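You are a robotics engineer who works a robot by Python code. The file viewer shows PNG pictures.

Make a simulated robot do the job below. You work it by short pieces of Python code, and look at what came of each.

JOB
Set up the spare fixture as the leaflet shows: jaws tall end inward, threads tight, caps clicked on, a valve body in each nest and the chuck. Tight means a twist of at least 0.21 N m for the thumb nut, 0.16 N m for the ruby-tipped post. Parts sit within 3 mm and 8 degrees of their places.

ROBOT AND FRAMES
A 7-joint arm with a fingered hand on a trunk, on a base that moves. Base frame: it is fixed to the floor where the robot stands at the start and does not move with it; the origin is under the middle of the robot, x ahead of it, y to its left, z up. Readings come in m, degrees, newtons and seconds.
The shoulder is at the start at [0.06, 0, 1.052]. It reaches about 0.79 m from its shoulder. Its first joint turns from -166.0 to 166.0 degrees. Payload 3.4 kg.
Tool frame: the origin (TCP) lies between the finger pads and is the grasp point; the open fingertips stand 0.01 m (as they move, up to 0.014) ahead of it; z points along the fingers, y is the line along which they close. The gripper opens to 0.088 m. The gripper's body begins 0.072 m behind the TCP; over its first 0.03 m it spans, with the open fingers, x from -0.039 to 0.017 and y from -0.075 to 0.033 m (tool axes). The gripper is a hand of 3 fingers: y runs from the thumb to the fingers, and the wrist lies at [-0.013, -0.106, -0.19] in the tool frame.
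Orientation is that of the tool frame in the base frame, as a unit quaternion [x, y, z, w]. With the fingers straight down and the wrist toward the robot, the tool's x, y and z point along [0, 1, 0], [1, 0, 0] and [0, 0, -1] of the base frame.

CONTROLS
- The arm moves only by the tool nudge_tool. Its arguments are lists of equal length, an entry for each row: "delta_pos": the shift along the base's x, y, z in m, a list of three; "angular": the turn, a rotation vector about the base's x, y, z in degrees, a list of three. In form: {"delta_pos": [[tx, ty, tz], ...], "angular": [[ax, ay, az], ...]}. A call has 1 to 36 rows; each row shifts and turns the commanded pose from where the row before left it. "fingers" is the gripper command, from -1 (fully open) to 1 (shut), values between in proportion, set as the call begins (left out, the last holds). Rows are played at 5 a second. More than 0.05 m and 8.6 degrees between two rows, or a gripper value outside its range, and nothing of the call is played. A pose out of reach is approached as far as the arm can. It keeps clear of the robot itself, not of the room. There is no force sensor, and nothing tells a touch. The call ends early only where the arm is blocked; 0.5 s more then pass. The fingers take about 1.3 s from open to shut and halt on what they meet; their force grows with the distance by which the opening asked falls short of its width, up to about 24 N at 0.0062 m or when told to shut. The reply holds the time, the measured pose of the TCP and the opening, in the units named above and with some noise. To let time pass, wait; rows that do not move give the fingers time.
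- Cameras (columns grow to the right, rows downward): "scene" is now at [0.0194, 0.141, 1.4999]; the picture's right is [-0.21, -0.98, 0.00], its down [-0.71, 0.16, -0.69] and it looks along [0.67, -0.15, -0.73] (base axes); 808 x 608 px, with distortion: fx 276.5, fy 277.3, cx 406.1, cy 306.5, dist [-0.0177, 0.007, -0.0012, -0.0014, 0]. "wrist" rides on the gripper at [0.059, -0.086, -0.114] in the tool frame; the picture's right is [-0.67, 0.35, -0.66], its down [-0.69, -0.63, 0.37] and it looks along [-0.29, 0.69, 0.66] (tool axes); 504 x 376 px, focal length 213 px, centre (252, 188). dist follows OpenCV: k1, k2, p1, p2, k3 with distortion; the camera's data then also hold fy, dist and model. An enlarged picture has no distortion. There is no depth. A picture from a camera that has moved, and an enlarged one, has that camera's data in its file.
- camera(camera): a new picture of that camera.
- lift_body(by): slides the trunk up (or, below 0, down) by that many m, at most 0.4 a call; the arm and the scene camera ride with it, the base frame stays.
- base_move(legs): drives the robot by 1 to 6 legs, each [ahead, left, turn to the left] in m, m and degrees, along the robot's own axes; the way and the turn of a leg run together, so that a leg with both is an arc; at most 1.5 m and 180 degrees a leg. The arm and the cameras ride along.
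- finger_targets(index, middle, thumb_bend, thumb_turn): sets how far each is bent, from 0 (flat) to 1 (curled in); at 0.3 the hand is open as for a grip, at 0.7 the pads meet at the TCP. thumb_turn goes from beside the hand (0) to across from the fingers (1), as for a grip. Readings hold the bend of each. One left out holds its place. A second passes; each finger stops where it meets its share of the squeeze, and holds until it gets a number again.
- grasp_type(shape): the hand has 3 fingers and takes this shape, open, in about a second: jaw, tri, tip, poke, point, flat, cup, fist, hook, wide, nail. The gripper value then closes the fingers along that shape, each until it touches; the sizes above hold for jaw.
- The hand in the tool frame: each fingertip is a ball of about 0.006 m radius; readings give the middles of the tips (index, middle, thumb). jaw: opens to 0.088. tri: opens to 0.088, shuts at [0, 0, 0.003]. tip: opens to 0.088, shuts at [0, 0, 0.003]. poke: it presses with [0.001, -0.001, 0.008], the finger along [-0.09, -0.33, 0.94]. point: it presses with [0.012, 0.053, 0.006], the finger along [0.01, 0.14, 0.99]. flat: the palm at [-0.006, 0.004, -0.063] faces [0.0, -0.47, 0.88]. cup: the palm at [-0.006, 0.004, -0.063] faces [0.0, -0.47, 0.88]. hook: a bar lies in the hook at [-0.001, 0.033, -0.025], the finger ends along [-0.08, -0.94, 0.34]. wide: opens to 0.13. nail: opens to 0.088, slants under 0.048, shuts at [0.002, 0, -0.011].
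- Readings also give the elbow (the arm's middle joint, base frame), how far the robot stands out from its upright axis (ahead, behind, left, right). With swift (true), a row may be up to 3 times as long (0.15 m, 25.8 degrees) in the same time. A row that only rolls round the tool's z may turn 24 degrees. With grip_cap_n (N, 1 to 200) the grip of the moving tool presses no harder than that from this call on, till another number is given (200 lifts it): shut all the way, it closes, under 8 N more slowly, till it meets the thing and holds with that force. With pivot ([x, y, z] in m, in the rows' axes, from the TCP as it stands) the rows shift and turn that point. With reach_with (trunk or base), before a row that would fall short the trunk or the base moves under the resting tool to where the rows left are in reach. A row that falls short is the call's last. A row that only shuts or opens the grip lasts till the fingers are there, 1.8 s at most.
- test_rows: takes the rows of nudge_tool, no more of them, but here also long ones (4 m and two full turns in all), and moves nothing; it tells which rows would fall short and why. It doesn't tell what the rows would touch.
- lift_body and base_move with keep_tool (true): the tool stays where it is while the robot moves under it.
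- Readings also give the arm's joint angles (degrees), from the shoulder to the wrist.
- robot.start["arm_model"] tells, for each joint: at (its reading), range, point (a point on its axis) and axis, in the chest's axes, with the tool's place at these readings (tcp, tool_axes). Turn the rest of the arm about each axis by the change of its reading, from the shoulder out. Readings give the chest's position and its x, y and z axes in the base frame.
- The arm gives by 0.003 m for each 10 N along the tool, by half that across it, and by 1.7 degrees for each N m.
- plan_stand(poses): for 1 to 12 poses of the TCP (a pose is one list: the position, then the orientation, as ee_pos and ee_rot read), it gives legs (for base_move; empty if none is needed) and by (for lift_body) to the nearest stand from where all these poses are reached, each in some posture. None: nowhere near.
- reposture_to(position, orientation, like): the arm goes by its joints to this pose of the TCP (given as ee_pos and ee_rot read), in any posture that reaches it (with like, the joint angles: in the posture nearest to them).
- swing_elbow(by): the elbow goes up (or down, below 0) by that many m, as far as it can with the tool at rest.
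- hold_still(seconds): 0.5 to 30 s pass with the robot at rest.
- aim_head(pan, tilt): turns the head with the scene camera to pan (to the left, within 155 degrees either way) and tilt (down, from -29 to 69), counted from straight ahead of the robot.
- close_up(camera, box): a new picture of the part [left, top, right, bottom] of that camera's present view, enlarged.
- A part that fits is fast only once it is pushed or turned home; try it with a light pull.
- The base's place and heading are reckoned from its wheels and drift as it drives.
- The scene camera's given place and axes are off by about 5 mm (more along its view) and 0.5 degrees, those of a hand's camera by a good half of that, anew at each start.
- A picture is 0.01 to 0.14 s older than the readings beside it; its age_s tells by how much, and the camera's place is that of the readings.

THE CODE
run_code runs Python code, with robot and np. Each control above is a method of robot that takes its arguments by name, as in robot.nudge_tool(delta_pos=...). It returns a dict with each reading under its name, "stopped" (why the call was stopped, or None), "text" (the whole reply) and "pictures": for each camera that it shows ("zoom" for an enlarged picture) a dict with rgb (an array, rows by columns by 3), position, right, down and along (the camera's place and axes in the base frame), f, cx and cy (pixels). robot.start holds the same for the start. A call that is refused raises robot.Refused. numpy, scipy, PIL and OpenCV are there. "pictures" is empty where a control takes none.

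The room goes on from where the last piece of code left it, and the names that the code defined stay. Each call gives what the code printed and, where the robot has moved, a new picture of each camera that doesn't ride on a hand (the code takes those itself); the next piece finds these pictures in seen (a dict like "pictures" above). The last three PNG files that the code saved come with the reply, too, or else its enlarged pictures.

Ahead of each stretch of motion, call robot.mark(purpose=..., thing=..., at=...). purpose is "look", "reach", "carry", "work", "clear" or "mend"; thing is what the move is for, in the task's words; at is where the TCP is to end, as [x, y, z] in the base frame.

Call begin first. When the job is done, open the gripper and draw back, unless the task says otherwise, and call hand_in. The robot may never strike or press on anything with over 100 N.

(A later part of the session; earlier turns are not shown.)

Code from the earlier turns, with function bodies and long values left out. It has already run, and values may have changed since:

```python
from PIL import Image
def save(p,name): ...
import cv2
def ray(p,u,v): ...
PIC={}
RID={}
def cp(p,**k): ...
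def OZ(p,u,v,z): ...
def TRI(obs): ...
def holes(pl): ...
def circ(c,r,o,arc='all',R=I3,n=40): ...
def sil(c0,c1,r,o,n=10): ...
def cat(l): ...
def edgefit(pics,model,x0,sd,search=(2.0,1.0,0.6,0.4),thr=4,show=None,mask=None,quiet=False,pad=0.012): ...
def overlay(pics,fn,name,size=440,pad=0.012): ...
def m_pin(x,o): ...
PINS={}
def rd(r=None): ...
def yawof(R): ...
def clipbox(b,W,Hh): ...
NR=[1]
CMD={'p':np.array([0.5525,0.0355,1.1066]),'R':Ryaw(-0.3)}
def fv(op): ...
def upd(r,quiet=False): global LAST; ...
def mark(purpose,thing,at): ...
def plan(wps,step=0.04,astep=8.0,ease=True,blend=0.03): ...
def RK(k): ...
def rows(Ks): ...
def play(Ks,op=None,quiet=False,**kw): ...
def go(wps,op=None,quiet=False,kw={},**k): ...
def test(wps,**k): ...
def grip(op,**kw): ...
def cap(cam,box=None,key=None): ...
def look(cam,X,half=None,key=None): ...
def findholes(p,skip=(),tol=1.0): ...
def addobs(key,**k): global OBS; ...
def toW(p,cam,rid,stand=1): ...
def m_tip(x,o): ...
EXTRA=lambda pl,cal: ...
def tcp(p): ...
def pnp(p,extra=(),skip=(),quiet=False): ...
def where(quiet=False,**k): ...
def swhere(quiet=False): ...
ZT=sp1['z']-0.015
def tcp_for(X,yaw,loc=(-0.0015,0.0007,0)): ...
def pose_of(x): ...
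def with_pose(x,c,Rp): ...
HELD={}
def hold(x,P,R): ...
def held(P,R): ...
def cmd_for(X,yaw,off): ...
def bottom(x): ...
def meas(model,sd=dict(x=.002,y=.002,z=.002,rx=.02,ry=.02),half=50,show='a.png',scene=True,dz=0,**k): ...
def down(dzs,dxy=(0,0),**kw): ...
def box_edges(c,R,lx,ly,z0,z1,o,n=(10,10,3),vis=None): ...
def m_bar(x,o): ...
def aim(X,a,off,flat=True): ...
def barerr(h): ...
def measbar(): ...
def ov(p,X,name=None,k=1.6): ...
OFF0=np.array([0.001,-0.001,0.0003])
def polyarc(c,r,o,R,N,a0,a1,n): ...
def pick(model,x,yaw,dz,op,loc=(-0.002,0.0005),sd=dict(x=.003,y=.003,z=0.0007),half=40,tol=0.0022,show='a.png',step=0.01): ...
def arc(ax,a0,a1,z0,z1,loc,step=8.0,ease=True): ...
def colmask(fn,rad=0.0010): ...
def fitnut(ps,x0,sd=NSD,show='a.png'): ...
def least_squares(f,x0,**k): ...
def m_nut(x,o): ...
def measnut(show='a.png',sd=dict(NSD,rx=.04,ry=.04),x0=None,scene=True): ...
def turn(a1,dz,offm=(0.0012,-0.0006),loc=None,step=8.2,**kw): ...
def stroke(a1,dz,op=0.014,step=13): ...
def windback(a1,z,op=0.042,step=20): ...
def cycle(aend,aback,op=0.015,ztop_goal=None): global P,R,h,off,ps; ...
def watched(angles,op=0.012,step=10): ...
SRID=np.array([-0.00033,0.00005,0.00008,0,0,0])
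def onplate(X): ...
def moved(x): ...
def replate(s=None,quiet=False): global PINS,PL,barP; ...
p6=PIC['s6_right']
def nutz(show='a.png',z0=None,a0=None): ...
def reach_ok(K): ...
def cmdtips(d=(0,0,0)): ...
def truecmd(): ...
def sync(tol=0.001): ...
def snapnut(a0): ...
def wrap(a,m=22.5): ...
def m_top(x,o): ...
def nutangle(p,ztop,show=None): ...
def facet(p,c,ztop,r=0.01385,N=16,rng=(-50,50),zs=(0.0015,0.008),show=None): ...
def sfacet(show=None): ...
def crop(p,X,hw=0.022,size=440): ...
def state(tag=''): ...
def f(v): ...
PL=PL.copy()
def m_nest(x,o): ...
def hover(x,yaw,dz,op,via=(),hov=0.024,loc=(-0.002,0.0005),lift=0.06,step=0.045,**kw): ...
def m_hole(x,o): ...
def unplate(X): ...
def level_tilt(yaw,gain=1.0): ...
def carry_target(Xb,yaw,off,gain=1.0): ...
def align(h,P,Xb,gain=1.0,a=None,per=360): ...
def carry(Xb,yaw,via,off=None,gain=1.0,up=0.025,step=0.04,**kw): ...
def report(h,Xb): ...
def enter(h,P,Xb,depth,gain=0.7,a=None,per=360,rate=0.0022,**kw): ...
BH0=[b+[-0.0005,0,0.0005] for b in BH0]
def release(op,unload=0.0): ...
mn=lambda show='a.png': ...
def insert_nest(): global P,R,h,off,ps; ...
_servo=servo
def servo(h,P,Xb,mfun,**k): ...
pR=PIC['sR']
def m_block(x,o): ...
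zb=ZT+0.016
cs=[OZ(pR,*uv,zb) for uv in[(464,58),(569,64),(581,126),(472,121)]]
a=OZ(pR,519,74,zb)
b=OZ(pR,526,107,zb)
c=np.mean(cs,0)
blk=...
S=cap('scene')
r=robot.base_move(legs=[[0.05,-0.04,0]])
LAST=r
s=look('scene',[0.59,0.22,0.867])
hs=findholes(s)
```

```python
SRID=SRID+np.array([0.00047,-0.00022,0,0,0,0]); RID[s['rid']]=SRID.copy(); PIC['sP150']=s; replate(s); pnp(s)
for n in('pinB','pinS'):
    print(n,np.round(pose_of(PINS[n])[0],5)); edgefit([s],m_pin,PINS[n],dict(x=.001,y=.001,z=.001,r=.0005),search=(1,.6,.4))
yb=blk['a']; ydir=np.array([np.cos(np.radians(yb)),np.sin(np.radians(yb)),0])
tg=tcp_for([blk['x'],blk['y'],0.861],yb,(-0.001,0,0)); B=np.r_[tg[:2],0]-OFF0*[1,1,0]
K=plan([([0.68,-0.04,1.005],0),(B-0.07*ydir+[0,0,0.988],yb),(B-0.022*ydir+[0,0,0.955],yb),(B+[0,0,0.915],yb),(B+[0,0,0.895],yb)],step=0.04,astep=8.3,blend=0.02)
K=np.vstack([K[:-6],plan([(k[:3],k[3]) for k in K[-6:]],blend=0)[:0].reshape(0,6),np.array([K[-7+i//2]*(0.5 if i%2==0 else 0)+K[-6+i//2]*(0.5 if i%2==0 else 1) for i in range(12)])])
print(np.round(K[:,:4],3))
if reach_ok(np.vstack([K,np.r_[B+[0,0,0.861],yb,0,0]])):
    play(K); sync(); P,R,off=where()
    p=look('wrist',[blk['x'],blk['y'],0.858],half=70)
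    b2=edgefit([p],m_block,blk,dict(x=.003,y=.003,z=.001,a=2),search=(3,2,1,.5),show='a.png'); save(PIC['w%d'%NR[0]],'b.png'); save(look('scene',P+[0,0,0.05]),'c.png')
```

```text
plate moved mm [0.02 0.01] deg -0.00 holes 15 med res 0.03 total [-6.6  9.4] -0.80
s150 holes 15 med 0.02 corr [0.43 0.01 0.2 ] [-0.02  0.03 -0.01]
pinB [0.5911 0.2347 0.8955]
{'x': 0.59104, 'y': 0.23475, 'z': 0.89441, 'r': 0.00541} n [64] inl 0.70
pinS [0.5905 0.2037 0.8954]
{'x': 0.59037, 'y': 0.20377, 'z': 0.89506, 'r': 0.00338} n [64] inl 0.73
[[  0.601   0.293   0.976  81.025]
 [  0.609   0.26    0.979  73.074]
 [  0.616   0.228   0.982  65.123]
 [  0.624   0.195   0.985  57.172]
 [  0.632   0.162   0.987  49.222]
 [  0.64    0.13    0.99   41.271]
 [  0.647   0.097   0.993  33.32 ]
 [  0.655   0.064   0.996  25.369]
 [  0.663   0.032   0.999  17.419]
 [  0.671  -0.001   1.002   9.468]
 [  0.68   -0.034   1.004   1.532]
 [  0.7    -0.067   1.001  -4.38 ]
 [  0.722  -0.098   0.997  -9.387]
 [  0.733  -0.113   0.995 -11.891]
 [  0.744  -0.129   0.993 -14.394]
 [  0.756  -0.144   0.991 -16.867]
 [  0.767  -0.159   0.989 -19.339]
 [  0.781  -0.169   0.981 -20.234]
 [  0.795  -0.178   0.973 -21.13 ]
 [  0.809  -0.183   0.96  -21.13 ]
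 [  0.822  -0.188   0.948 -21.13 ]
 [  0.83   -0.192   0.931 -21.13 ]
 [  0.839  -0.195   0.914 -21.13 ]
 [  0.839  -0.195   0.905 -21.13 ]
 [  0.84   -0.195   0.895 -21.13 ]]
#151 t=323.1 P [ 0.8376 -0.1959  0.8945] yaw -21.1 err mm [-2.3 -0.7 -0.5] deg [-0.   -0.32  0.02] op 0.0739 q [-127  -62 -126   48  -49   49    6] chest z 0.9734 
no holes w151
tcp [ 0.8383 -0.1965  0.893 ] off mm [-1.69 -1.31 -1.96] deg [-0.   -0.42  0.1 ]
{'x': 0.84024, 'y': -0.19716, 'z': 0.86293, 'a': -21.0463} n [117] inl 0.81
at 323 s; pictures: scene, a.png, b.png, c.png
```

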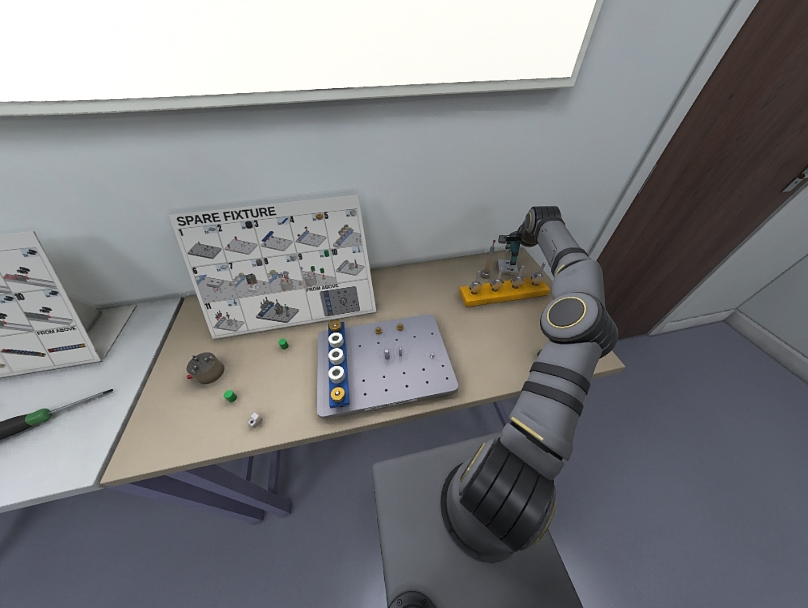

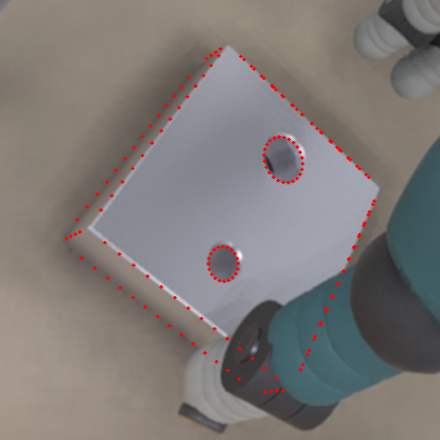

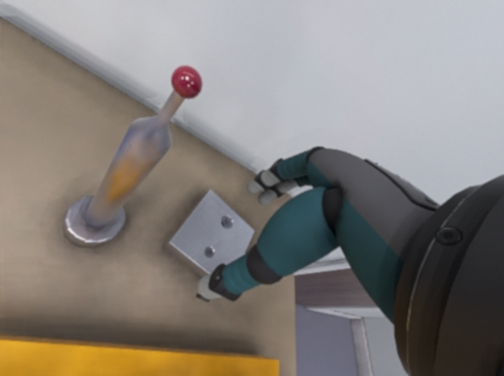

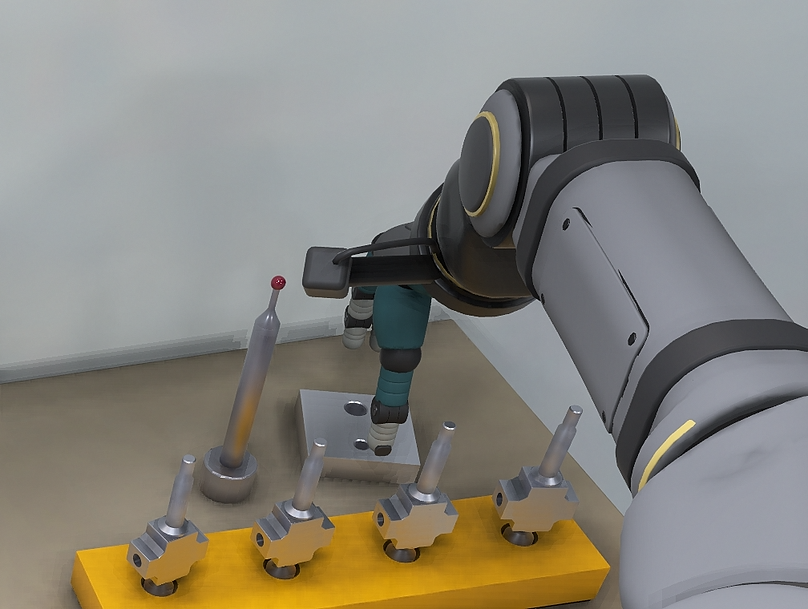

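```python
pc=look('scene',P+[0,0,0.05],key='sV151'); RID[pc['rid']]=SRID.copy()
A=P+R@np.array([-0.013,-0.0637,-0.134]); ax_=R@np.array([0,0.6,0.8])
for uv in[(437,297),(490,316),(415,225),(520,308)]:
    o,d=ray(cp(pc),*uv); n_=np.cross(d,ax_); n_/=np.linalg.norm(n_); 
    M=np.array([d,-ax_,n_]).T; sol=np.linalg.solve(M,A-o); print(uv,'radius %.4f along %.4f'%(abs(sol[2]),sol[1]))
stems=[TRI([(pR,*a),(pc,*b)]) for a,b in[((365,108),(189,458)),((490,95),(320,441)),((612,78),(449,425)),((733,63),(576,409))]]; print(stems)
Pf=np.array([b2['x'],b2['y'],0.860])
for X_,_ in stems:
    v=R.T@(X_-Pf); w=v-np.array([-0.013,-0.0637,-0.134]); al=w@[0,0.6,0.8]; print(np.round(v,3),'from axis %.3f along %.3f'%(np.linalg.norm(w-al*np.array([0,0.6,0.8])),al))
print('post tip',TRI([(pc,278.5,283),(PIC['w151'],187,82)]))
look('wrist',[0.822,-0.114,0.915],half=110,key='wP151')
```

```text
(437, 297) radius 0.0006 along 0.0894
(490, 316) radius 0.0235 along 0.0650
(415, 225) radius 0.0312 along 0.0432
(520, 308) radius 0.0298 along 0.0381
[(array([ 0.7418, -0.0406,  0.9516]), [0.0, 0.0]), (array([ 0.7524, -0.1124,  0.9393]), [0.0003, 0.0003]), (array([ 0.7356, -0.1635,  0.9524]), [0.0, 0.0]), (array([ 0.7297, -0.2224,  0.9555]), [0.0001, 0.0001])]
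[ 0.111 -0.147 -0.092] from axis 0.154 along -0.017
[ 0.048 -0.112 -0.08 ] from axis 0.093 along 0.014
[-0.006 -0.109 -0.093] from axis 0.061 along 0.005
[-0.063 -0.093 -0.096] from axis 0.068 along 0.012
post tip (array([ 0.824 , -0.1155,  0.9772]), [0.0004, 0.0004])
at 323 s; pictures: 1088_zoom.png, 1090_zoom.png
```

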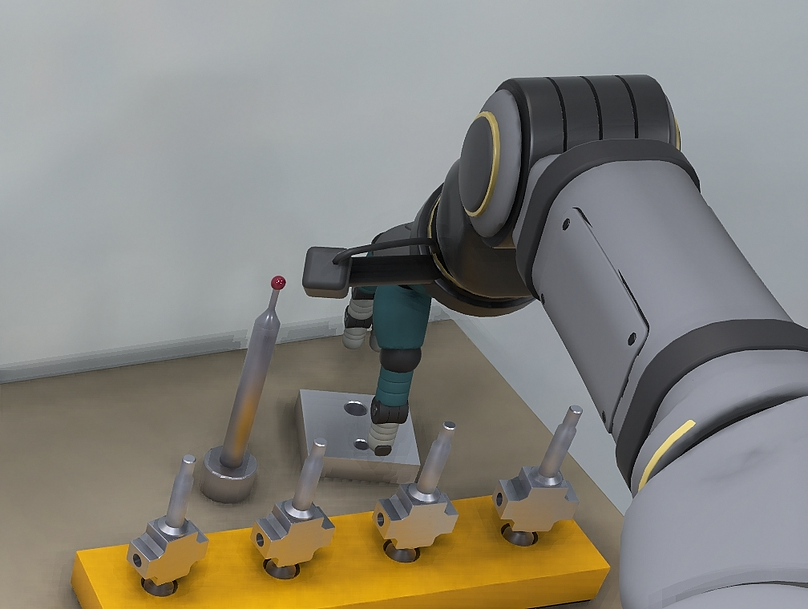

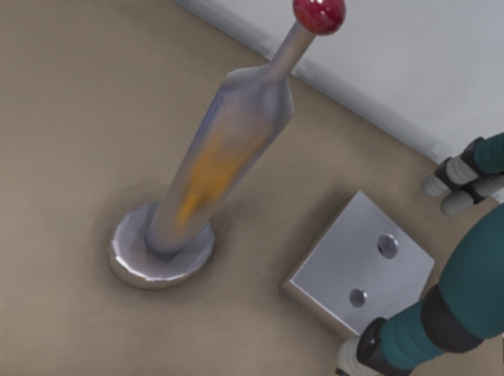

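```python
BSD=dict(x=.003,y=.003,z=.001,a=2)
h=pick(m_block,b2,b2['a'],-0.0032,0.046,loc=(-0.001,0.0003),sd=BSD,half=75,tol=0.0026)
```

```text
#152 t=324.4 P [ 0.8428 -0.1945  0.8609] yaw -21.1 err mm [0.8 0.3 1.6] deg [-0.09 -0.4  -0.02] op 0.0741 q [-126  -64 -127   50  -50   45    7] chest z 0.9734 
no holes w152
tcp [ 0.8428 -0.1957  0.8601] off mm [ 0.76 -0.93  0.78] deg [ 0.03 -0.39  0.1 ]
{'x': 0.84185, 'y': -0.1968, 'z': 0.8638, 'a': -21.19591} n [105] inl 0.70
loc [-1.312  -0.4638 -3.7558]
#153 t=325.4 P [ 0.8423 -0.1946  0.8609] yaw -21.1 err mm [0.3 0.2 1.6] deg [-0.09 -0.4  -0.02] op 0.053 q [-126  -64 -127   50  -50   45    7] chest z 0.9734 
[[0.005, 0.0304, 0.004], [-0.0088, 0.0316, 0.0024], [0.0006, -0.0332, 0.0029]]
{'x': 0.84154, 'y': -0.19678, 'z': 0.86362, 'a': -20.72852} n [93] inl 0.74
in hand mm [-1.13 -0.36 -3.63]
at 325 s; pictures: scene, a.png
```

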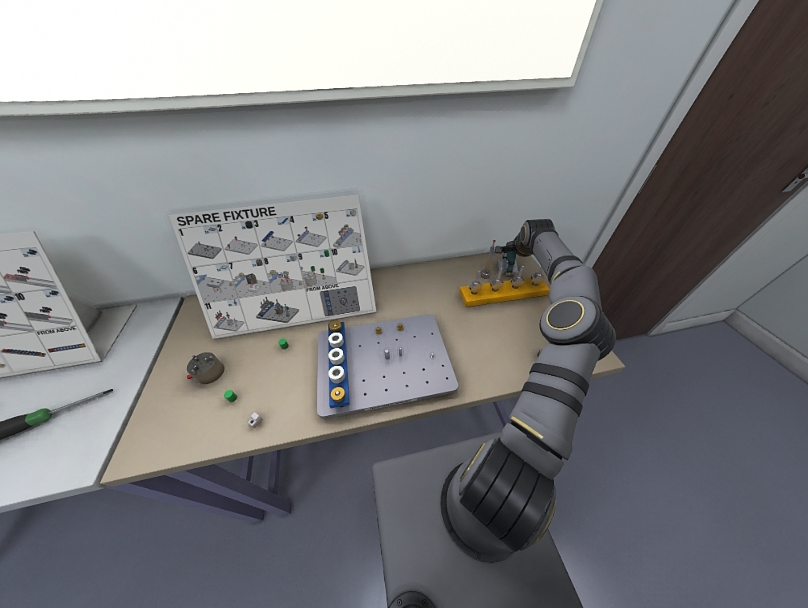

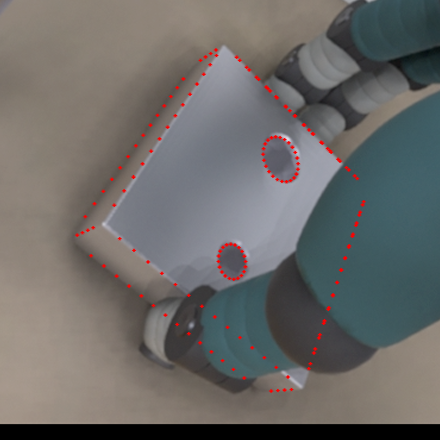

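```python
pB=pose_of(PINS['pinB'])[0]; pS=pose_of(PINS['pinS'])[0]; TG=(pB+pS)/2; TG[2]=0.8951; ablk=np.degrees(np.arctan2(*(pB-pS)[1::-1])); print(TG,ablk)
mark('carry','riser block',TG-[0,0,0.017])
go([(CMD['p']+[0,0,0.03],None)],step=0.014)
P,R,off=where(True); p=look('wrist',P,half=75); h=edgefit([p],m_block,held(P,R),dict(x=.002,y=.002,z=.002,a=2,rx=.03,ry=.03),search=(2,1,.5)); hold(h,P,R)
if HELD['c'][2]<-0.0015:
    B=np.r_[CMD['p'][:2],0]
    carry(TG+[0,0,0.004],ablk-(h['a']-yawof(R)),[(B+[0,0,0.92],yb),(B-0.022*ydir+[0,0,0.957],yb),(B-0.07*ydir+[0,0,0.992],yb),([0.67,-0.03,0.995],8)],gain=0.5,step=0.036)
    mb=lambda show='a.png': meas(m_block,dict(x=.002,y=.002,z=.002,a=2,rx=.02,ry=.02),half=80,search=(2,1,.6,.4),show=show)
    h,P,R,off,ps=mb(); report(h,TG)
```

```text
[0.5908 0.2192 0.8951] 88.87153002864072
#154 t=326.9 P [ 0.8419 -0.195   0.8875] yaw -21.1 err mm [-0.1 -0.1 -1.8] deg [-0.   -0.32 -0.06] op 0.0512 q [-127  -63 -126   46  -50   49    6] chest z 0.9733 
{'x': 0.84106, 'y': -0.19711, 'z': 0.89208, 'a': -21.31339, 'rx': 0.0021, 'ry': 0.00161} n [104] inl 0.80
in hand mm [-1.16 -0.49 -3.91]
#155 t=331.5 P [0.5865 0.2215 0.9094] yaw 89.2 err mm [-2.2  0.7  0.7] deg [ 0.34 -0.11  0.01] op 0.0503 q [-102  -58  -77  121  -26   59  -55] chest z 0.9706 
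w155 holes 9 med 0.03 corr [ 1.71 -1.27 -1.41] [ 0.09  0.06 -0.1 ]
tcp [0.5876 0.2203 0.9089] off mm [-1.04 -0.46  0.15] deg [ 0.2  -0.04  0.12]
{'x': 0.5887, 'y': 0.21924, 'z': 0.91306, 'a': 89.5899, 'rx': 0.0025, 'ry': 0.03409} n [99, 153] inl 0.53
in hand mm [-1.09 -1.06 -4.21]
ERR mm [ 2.59 -0.06 -4.14] tilt deg [0.1 2. ] a 89.6
at 332 s; pictures: scene, a.png
```

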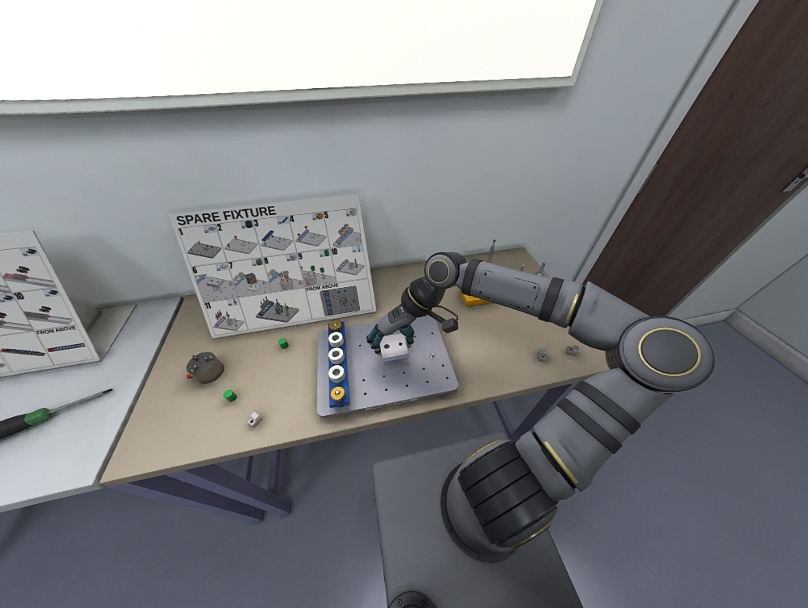

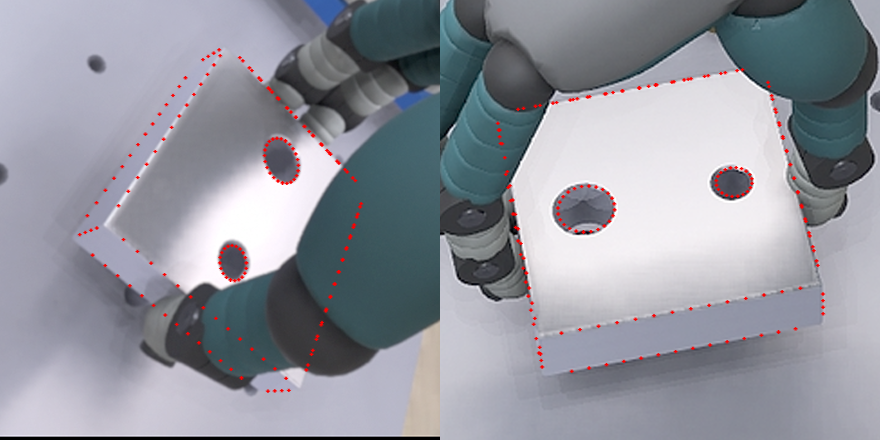

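```python
g=dict(h,d1=0.0155,d2=0.0155,r1=0.0066,r2=0.0046,L=0.058,W=0.058,h=0.014)
g=edgefit(ps,m_block,g,dict(x=.001,y=.001,z=.001,a=1,rx=.02,ry=.02,L=.0005,W=.0005,h=.0005,d1=.0005,d2=.0005,r1=.0003,r2=.0003),search=(.9,.6,.4,.3))
overlay(ps,lambda o:m_block(g,o)[0],'a.png',size=700,pad=0.004); report(g,TG)
c,Rp=pose_of(g)
for d_,r_,pin in((g['d1'],g['r1'],pB),(-g['d2'],g['r2'],pS)):
    q=c+Rp[:,0]*d_; x=edgefit(ps,m_hole,dict(x=q[0],y=q[1],z=q[2],r=r_),dict(x=.001,y=.001,z=.001,r=.0003),search=(.6,.4,.3)); print('  top of hole - pin',(np.array([x['x'],x['y'],x['z']])-pin)*1e3)
```

```text
{'x': 0.58859, 'y': 0.21917, 'z': 0.91321, 'a': 89.80988, 'L': 0.05682, 'W': 0.05658, 'h': 0.01458, 'd1': 0.01512, 'd2': 0.01587, 'r1': 0.00636, 'r2': 0.00426, 'rx': 0.00699, 'ry': 0.00612} n [95, 152] inl 0.78
ERR mm [ 2.31 -0.06 -3.53] tilt deg [0.4 0.4] a 89.8
{'x': 0.58855, 'y': 0.23425, 'z': 0.91344, 'r': 0.00637} n [45, 48] inl 0.85
  top of hole - pin [-2.5701 -0.4732 17.9466]
{'x': 0.5884, 'y': 0.2033, 'z': 0.91309, 'r': 0.00421} n [48, 48] inl 0.75
  top of hole - pin [-2.1008 -0.4053 17.7361]
at 332 s; pictures: a.png
```

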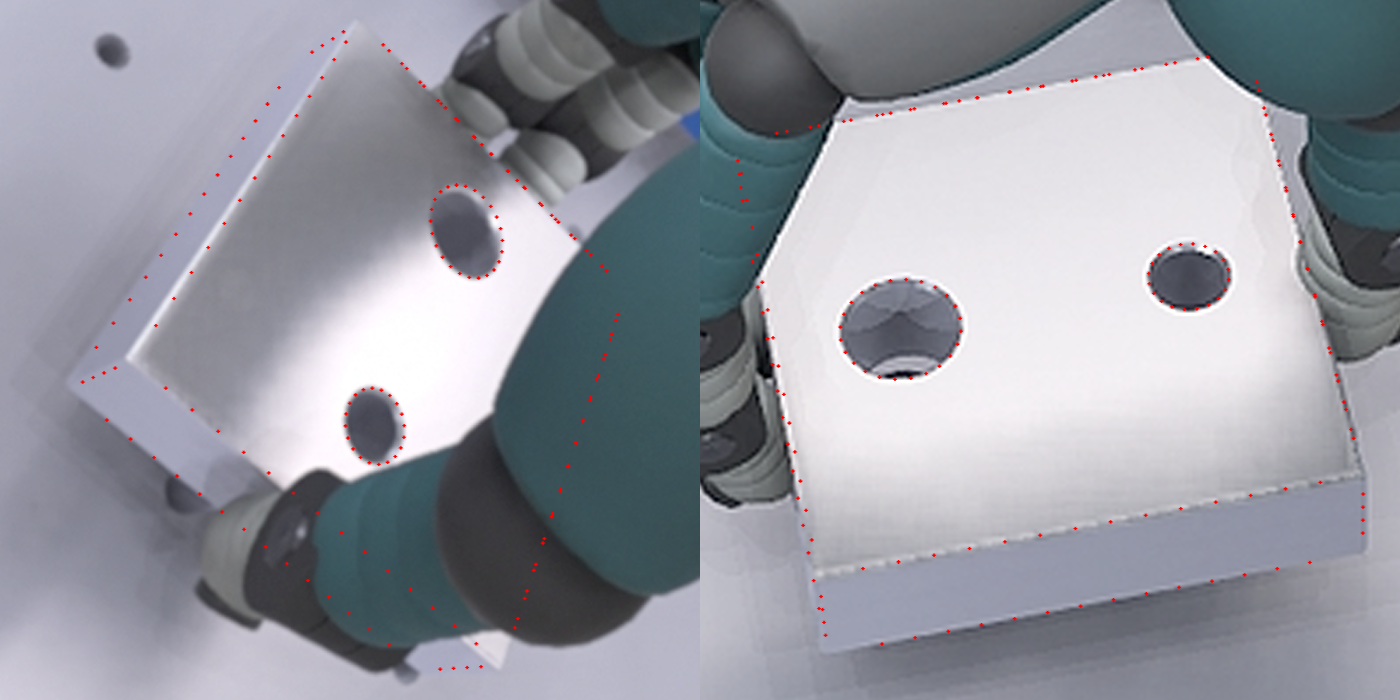

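```python
def m_bh(x,o):
    c,R=pose_of(x); return cat([circ(c+R[:,0]*0.0155,0.00637,o,'all',R,40),circ(c-R[:,0]*0.0155,0.00423,o,'all',R,32)])
c,Rp=pose_of(g); c=c+Rp[:,0]*(g['d1']-g['d2'])/2
h=dict(g,x=c[0],y=c[1],z=c[2],h=0.0143,rx=0.003,ry=0.005); hold(h,P,R)
mb=lambda show='a.png': meas(m_bh,dict(x=.002,y=.002,z=.002,a=2),half=55,search=(1.5,1,.6,.4),show=show,pad=0.02)
h,P=servo(h,P,TG,mb,tol=0.0004,ht=0.001,a=ablk,atol=0.7,n=3)
e=TG-bottom(h); down([0.001,0.0025,0.0048],e[:2]*0.6)
h,P,R,off,ps=mb(); e=report(h,TG)
```

```text
in hand mm [-0.99 -1.5  -4.36]
align d mm [ 2.32  0.39 -2.8 ] tilt [-0. -0.] dyaw -0.94
w156 holes 9 med 0.03 corr [ 1.12 -0.54 -0.68] [0.12 0.07 0.04]
tcp [0.5909 0.2207 0.9051] off mm [-0.09 -0.46 -0.77] deg [ 0.24 -0.14  0.17]
{'x': 0.59173, 'y': 0.2193, 'z': 0.90935, 'a': 88.62205} n [68, 72] inl 0.91
in hand mm [-0.88 -1.38 -4.23]
ERR mm [-0.87 -0.14  0.05] tilt deg [0.2 0.2] a 88.6
align d mm [-0.87 -0.14  1.05] tilt [-0. -0.] dyaw 0.25
w157 holes 9 med 0.04 corr [-0.09 -0.25 -0.1 ] [ 0.01  0.08 -0.01]
tcp [0.5904 0.22   0.9062] off mm [ 0.29 -1.01 -0.78] deg [ 0.23 -0.1  -0.2 ]
{'x': 0.5912, 'y': 0.2186, 'z': 0.9104, 'a': 88.49102} n [68, 72] inl 0.91
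in hand mm [-0.85 -1.39 -4.23]
ERR mm [-0.33  0.56 -1.  ] tilt deg [0.2 0.2] a 88.5
align d mm [-0.34  0.56  0.  ] tilt [-0. -0.] dyaw 0.38
w158 holes 9 med 0.05 corr [ 0.01  0.15 -1.16] [ 0.07  0.1  -0.02]
tcp [0.5901 0.2201 0.9059] off mm [ 0.35 -1.48 -1.02] deg [ 0.19 -0.08 -0.18]
{'x': 0.59092, 'y': 0.21868, 'z': 0.91017, 'a': 88.87061} n [68, 72] inl 0.91
in hand mm [-0.84 -1.4  -4.24]
ERR mm [-0.05  0.49 -0.77] tilt deg [0.2 0.2] a 88.9
#159 t=334.1 P [0.5902 0.2211 0.9009] yaw 88.9 err mm [ 0.5 -0.8 -1.3] deg [ 0.09 -0.04 -0.02] op 0.0506 q [-103  -58  -79  121  -27   57  -55] chest z 0.9706 
w159 holes 9 med 0.03 corr [ 0.73 -0.29  1.23] [ 0.04  0.08 -0.04]
tcp [0.5903 0.2205 0.9004] off mm [ 0.6  -1.37 -1.79] deg [ 0.25 -0.14 -0.05]
{'x': 0.59112, 'y': 0.21907, 'z': 0.90463, 'a': 88.94221} n [70, 72] inl 0.91
in hand mm [-0.82 -1.41 -4.27]
ERR mm [-0.26  0.09  4.77] tilt deg [0.2 0.2] a 88.9
at 334 s; pictures: scene, a.png
```

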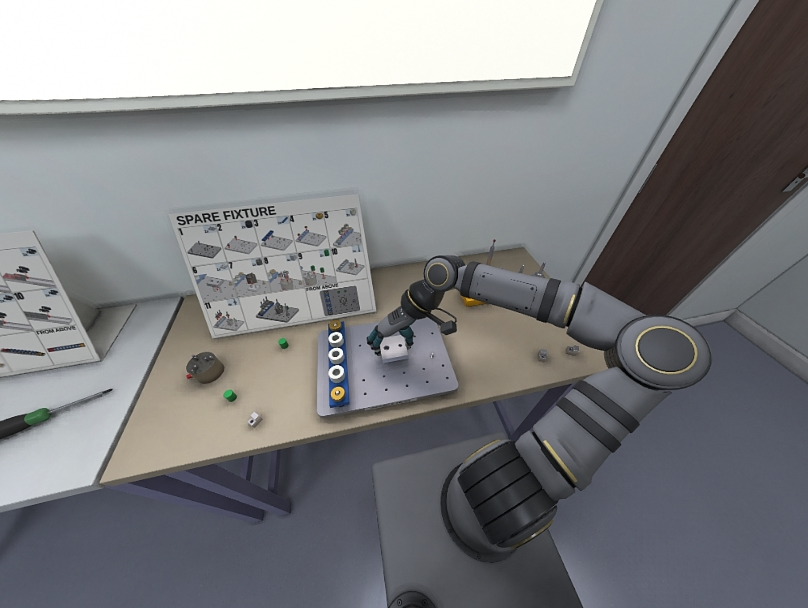

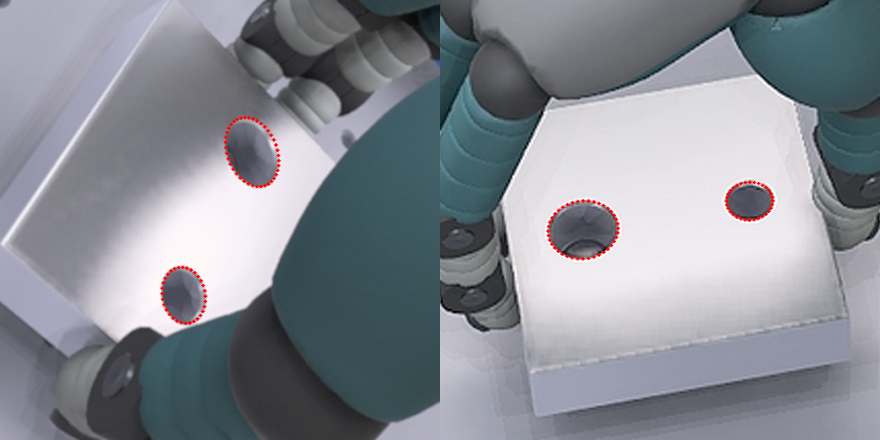

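```python
go([(CMD['p']+[-0.0002,0.0001,-(bottom(h)[2]-PL[2])-0.0008],None)],step=0.006)
h,P,R,off,ps=mb(); print('top above plate',(h['z']-PL[2])*1e3)
pL=look('scene',[0.62,0.55,0.87],key='sL160'); RID[pL['rid']]=SRID.copy(); save(pL,'b.png')
save(cap('scene',[315,283,365,321]),'c.png')
```

```text
#160 t=335.7 P [0.5886 0.221  0.8781] yaw 88.9 err mm [-0.9 -1.1 -0.5] deg [ 0.09 -0.04 -0.02] op 0.0517 q [-104  -59  -82  123  -29   54  -56] chest z 0.9706 
w160 holes 8 med 0.04 corr [ 0.09  0.32 -1.42] [0.16 0.16 0.01]
tcp [0.5902 0.2205 0.878 ] off mm [ 0.67 -1.51 -0.64] deg [ 0.26 -0.11 -0.06]
{'x': 0.59102, 'y': 0.21897, 'z': 0.88209, 'a': 88.7098} n [50, 60] inl 0.80
in hand mm [-0.85 -1.48 -4.09]
top above plate 14.463191405509225
at 336 s; pictures: scene, a.png, b.png, c.png
```

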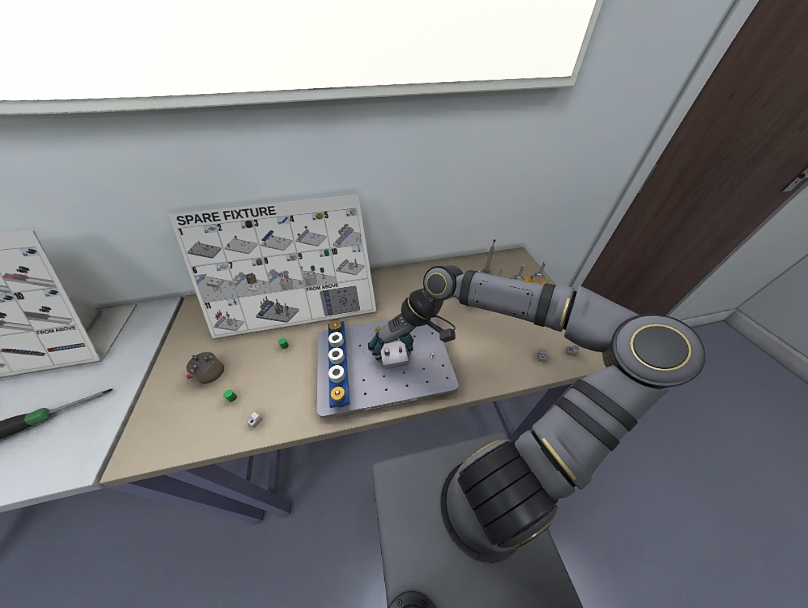

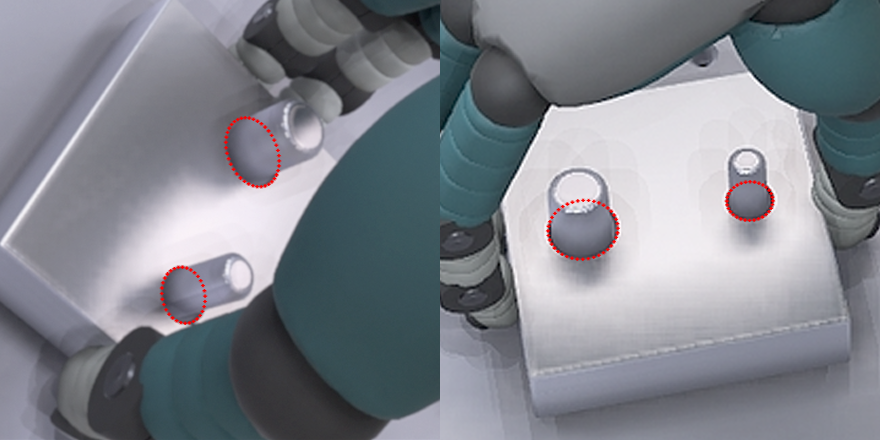

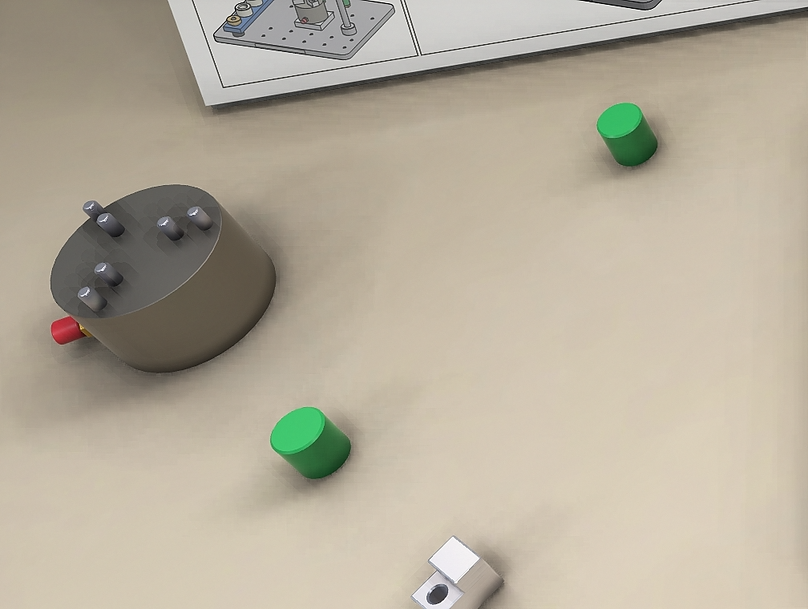

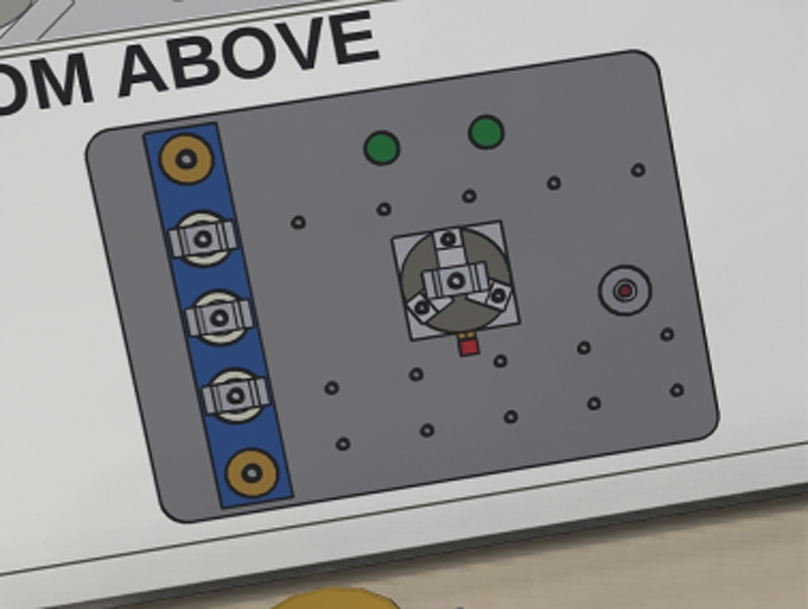

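```python
blkP0=unplate(pose_of(h)[0]); ZBLK=h['z']
A1=[(169,174),(181,184),(234,187),(260,178),(185,226),(173,247)]; A2=[(90,206),(104,218),(166,222),(195,212),(102,268),(86,293)]; A0=[(110,151),(113,157),(143,168),(160,166),(107,182),(97,191)]
pl=[PIC['s1_left'],pL]
for a,b in zip(A1,A2): print(TRI([(pl[0],*a),(pl[1],*b)]))
Z=0.899
pp=np.array([OZ(pL,*b,Z) for b in A2]); print(pp, pp.mean(0))
def m_chuck(x,o):
    c,R=pose_of(x); z=R[:,2]; b=c-z*x['h']
    l=[circ(c,x['r'],o,'all',R,70),sil(b,c,x['r'],o,14),circ(b,x['r'],o,'front',R,70)]
    for k in range(3):
        d=R@np.array([np.cos(k*2*np.pi/3),np.sin(k*2*np.pi/3),0])
        for rr in(x['p1'],x['p2']):
            q=c+d*rr; l+=[circ(q+z*x['ph'],x['pr']-0.0005,o,'all',R,10),sil(q,q+z*(x['ph']-.0005),x['pr'],o,4)]
    return cat(l)
c=pp.mean(0); d=pp[3]-pp[2]
chk=dict(x=c[0],y=c[1],z=Z-0.009,a=np.degrees(np.arctan2(d[1],d[0])),r=0.029,h=0.04,p1=0.013,p2=0.023,ph=0.009,pr=0.0026)
chk=edgefit([PIC['s0_left']]+pl,m_chuck,chk,dict(x=.003,y=.003,z=.003,a=4,r=.002,h=.003,p1=.002,p2=.002,ph=.002,pr=.0005),search=(4,2.5,1.5,1,.6,.4),show='a.png',pad=0.008)
```

```text
(array([0.6637, 0.6521, 0.9067]), [0.0003, 0.0003])
(array([0.6599, 0.6481, 0.9032]), [0.0002, 0.0002])
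(array([0.6556, 0.6274, 0.8999]), [0.0001, 0.0001])
(array([0.6542, 0.6148, 0.9045]), [0.0, 0.0])
(array([0.6361, 0.6417, 0.9047]), [0.0, 0.0])
(array([0.6277, 0.6456, 0.9029]), [0.0001, 0.0001])
[[0.6706 0.658  0.899 ]
 [0.6636 0.6513 0.899 ]
 [0.6565 0.6281 0.899 ]
 [0.6588 0.6186 0.899 ]
 [0.6405 0.6458 0.899 ]
 [0.6306 0.6485 0.899 ]] [0.6534 0.6417 0.899 ]
{'x': 0.65213, 'y': 0.64072, 'z': 0.8917, 'a': -76.76073, 'r': 0.02882, 'h': 0.0413, 'p1': 0.01351, 'p2': 0.02357, 'ph': 0.00999, 'pr': 0.00242} n [224, 220, 223] inl 0.89
at 336 s; pictures: a.png
```

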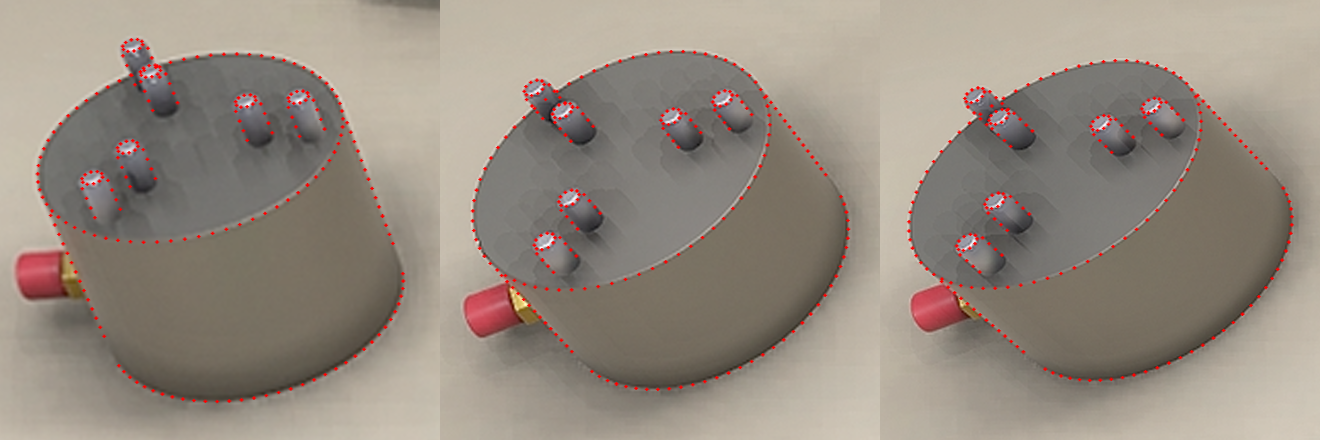

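```python
mark('clear','riser block',CMD['p']+[0,0,0.06])
release(0.076,0.0005)
mark('reach','chuck',[chk['x'],chk['y'],0.882])
tg=hover(chk,27,-0.010,0.076,via=[(CMD['p']+[0,0,0.075],89,np.zeros(2)),([0.60,0.45,0.96],55)],hov=0.037,lift=0.06,loc=(-0.0015,0.0005))
P,R,off=where()
p=look('wrist',[chk['x'],chk['y'],0.875],half=70)
c2=edgefit([p],m_chuck,chk,dict(x=.003,y=.003,z=.001,a=2),search=(3,2,1,.5),show='a.png')
s=replate(); save(s,'b.png')
```

```text
#161 t=337.1 P [0.589  0.2209 0.8783] yaw 88.9 err mm [-0.5 -1.1 -0.8] deg [ 0.11 -0.15 -0.02] op 0.0771 q [-104  -59  -83  123  -29   54  -56] chest z 0.9706 
#162 t=341.9 P [0.6505 0.6422 0.9191] yaw 27.0 err mm [ 0.4 -0.7  0.7] deg [ 0.21 -0.08  0.04] op 0.0771 q [-79  62 -59  43  38  56  20] chest z 0.9716 
no holes w162
tcp [0.6512 0.6405 0.9188] off mm [ 1.17 -2.37  0.44] deg [ 0.15 -0.15 -0.03]
{'x': 0.65341, 'y': 0.64049, 'z': 0.8909, 'a': -76.70776} n [174] inl 0.68
plate moved mm [-0.04 -0.  ] deg 0.00 holes 15 med res 0.03 total [-6.6  9.4] -0.80
at 342 s; pictures: scene, a.png, b.png
```

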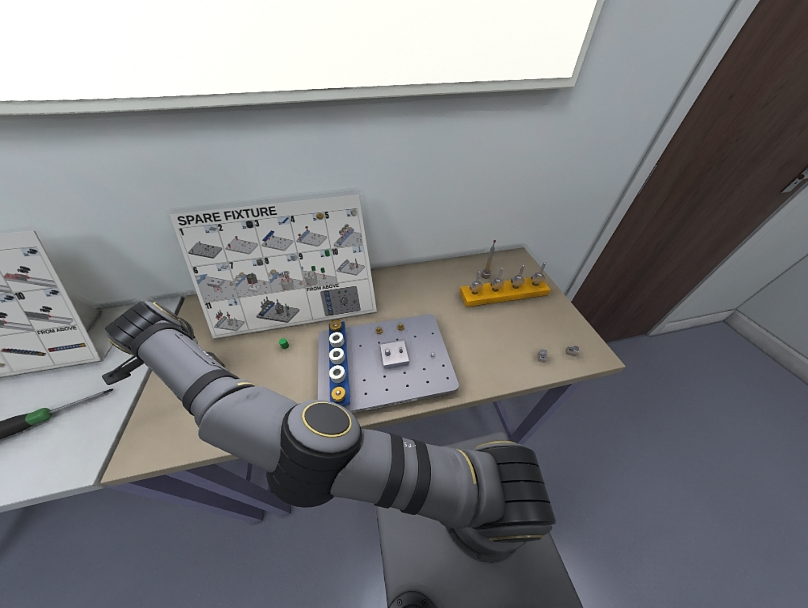

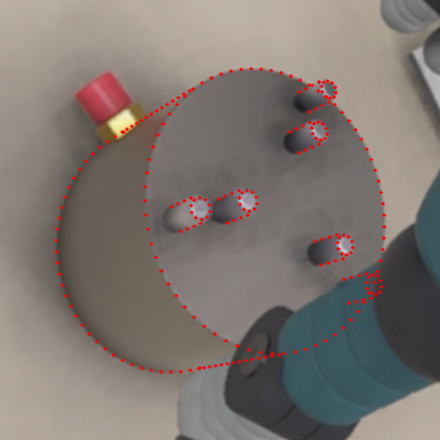

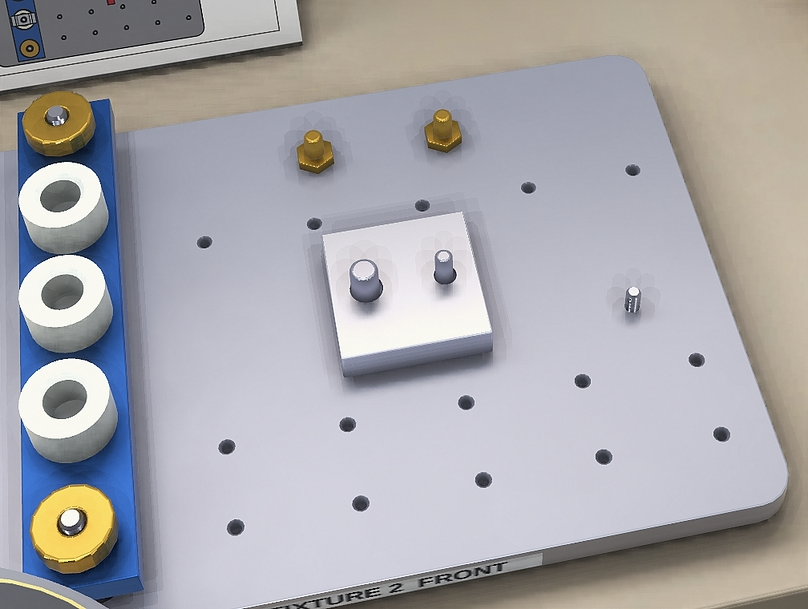

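```python
CSD=dict(x=.003,y=.003,z=.001,a=3)
h=pick(m_chuck,c2,27,-0.010,0.046,loc=(-0.0015,0.0005),sd=CSD,half=70,tol=0.0028,step=0.012)
if h is not None:
    mark('carry','chuck',TG+[0,0,0.018])
    go([(CMD['p']+[0,0,0.025],None)],step=0.012); print(LAST['fingertips'])
    P,R,off=where(True); p=look('wrist',P,half=70); h=edgefit([p],m_chuck,held(P,R),dict(x=.002,y=.002,z=.002,a=3,rx=.04,ry=.04),search=(3,2,1,.5),show='b.png'); hold(h,P,R); print(np.degrees([h['rx'],h['ry']]))
```

```text
#163 t=343.3 P [0.6526 0.6431 0.8809] yaw 27.0 err mm [ 1.4 -0.9  1.2] deg [ 0.21 -0.08  0.04] op 0.0771 q [-80  64 -57  48  38  50  19] chest z 0.9716 
no holes w163
tcp [0.6519 0.6415 0.8795] off mm [ 0.83 -2.48 -0.22] deg [ 0.2  -0.19 -0.07]
{'x': 0.65246, 'y': 0.64087, 'z': 0.89139, 'a': -77.17446} n [129] inl 0.60
loc [ -0.7656   0.231  -11.8978]
#164 t=344.8 P [0.6525 0.6431 0.8807] yaw 27.0 err mm [ 1.3 -0.9  1. ] deg [ 0.21 -0.08 -0.04] op 0.0469 q [-81  64 -57  48  38  50  19] chest z 0.9716 
[[0.0043, 0.0321, 0.0036], [-0.0083, 0.0327, 0.003], [0.0011, -0.0318, 0.0024]]
{'x': 0.65251, 'y': 0.64091, 'z': 0.89173, 'a': -77.1853} n [130] inl 0.55
in hand mm [ -0.78   0.42 -12.32]
#165 t=346.2 P [0.6518 0.6447 0.9037] yaw 27.0 err mm [ 0.7  0.7 -1. ] deg [ 0.21 -0.08  0.04] op 0.0502 q [-79  63 -58  44  37  54  20] chest z 0.9716 
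[[0.0043, 0.0321, 0.0036], [-0.008, 0.0318, 0.0044], [-0.0002, -0.0326, 0.0031]]
{'x': 0.65192, 'y': 0.64276, 'z': 0.91421, 'a': -76.64995, 'rx': 0.03053, 'ry': 0.03442} n [127] inl 0.53
in hand mm [ -1.65   0.13 -11.34]
[1.7493 1.9724]
at 346 s; pictures: scene, a.png, b.png
```

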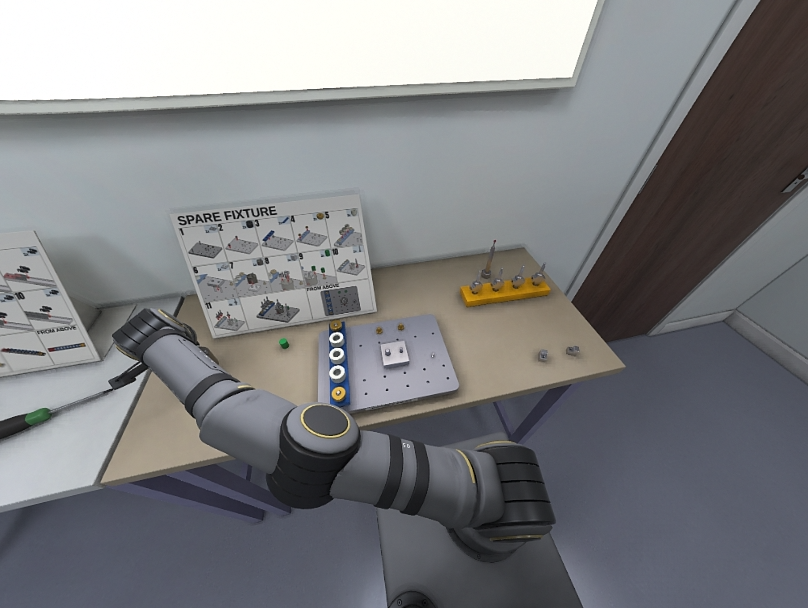

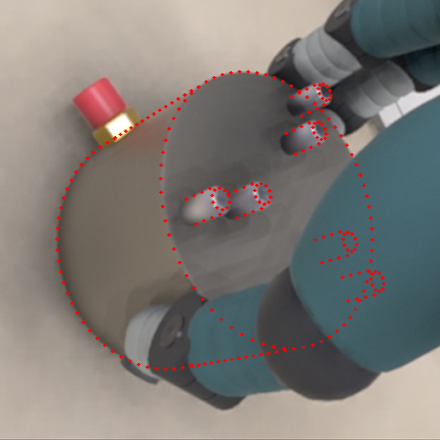

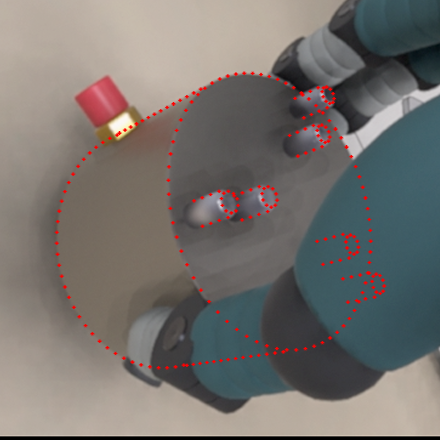

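```python
print(OFF0, SRID)
s=cap('scene'); RID[s['rid']]=SRID.copy(); Image.fromarray(cv2.resize(s['rgb'],None,fx=1.6,fy=1.6,interpolation=cv2.INTER_CUBIC)).save('a.png')
s2=look('scene',[0.59,0.22,0.867]); save(s2,'b.png')
s3=look('scene',[0.77,0.45,0.98],half=100); save(s3,'c.png')
print([k for k in PIC.keys() if 'leaf' in k.lower() or k.startswith('L')])
```

```text
[ 0.001  -0.001   0.0003] [ 0.0001 -0.0002  0.0001  0.      0.      0.    ]
['s0_leaf', 's1_leafA', 's1_leafB']
at 346 s; pictures: a.png, b.png, c.png
```

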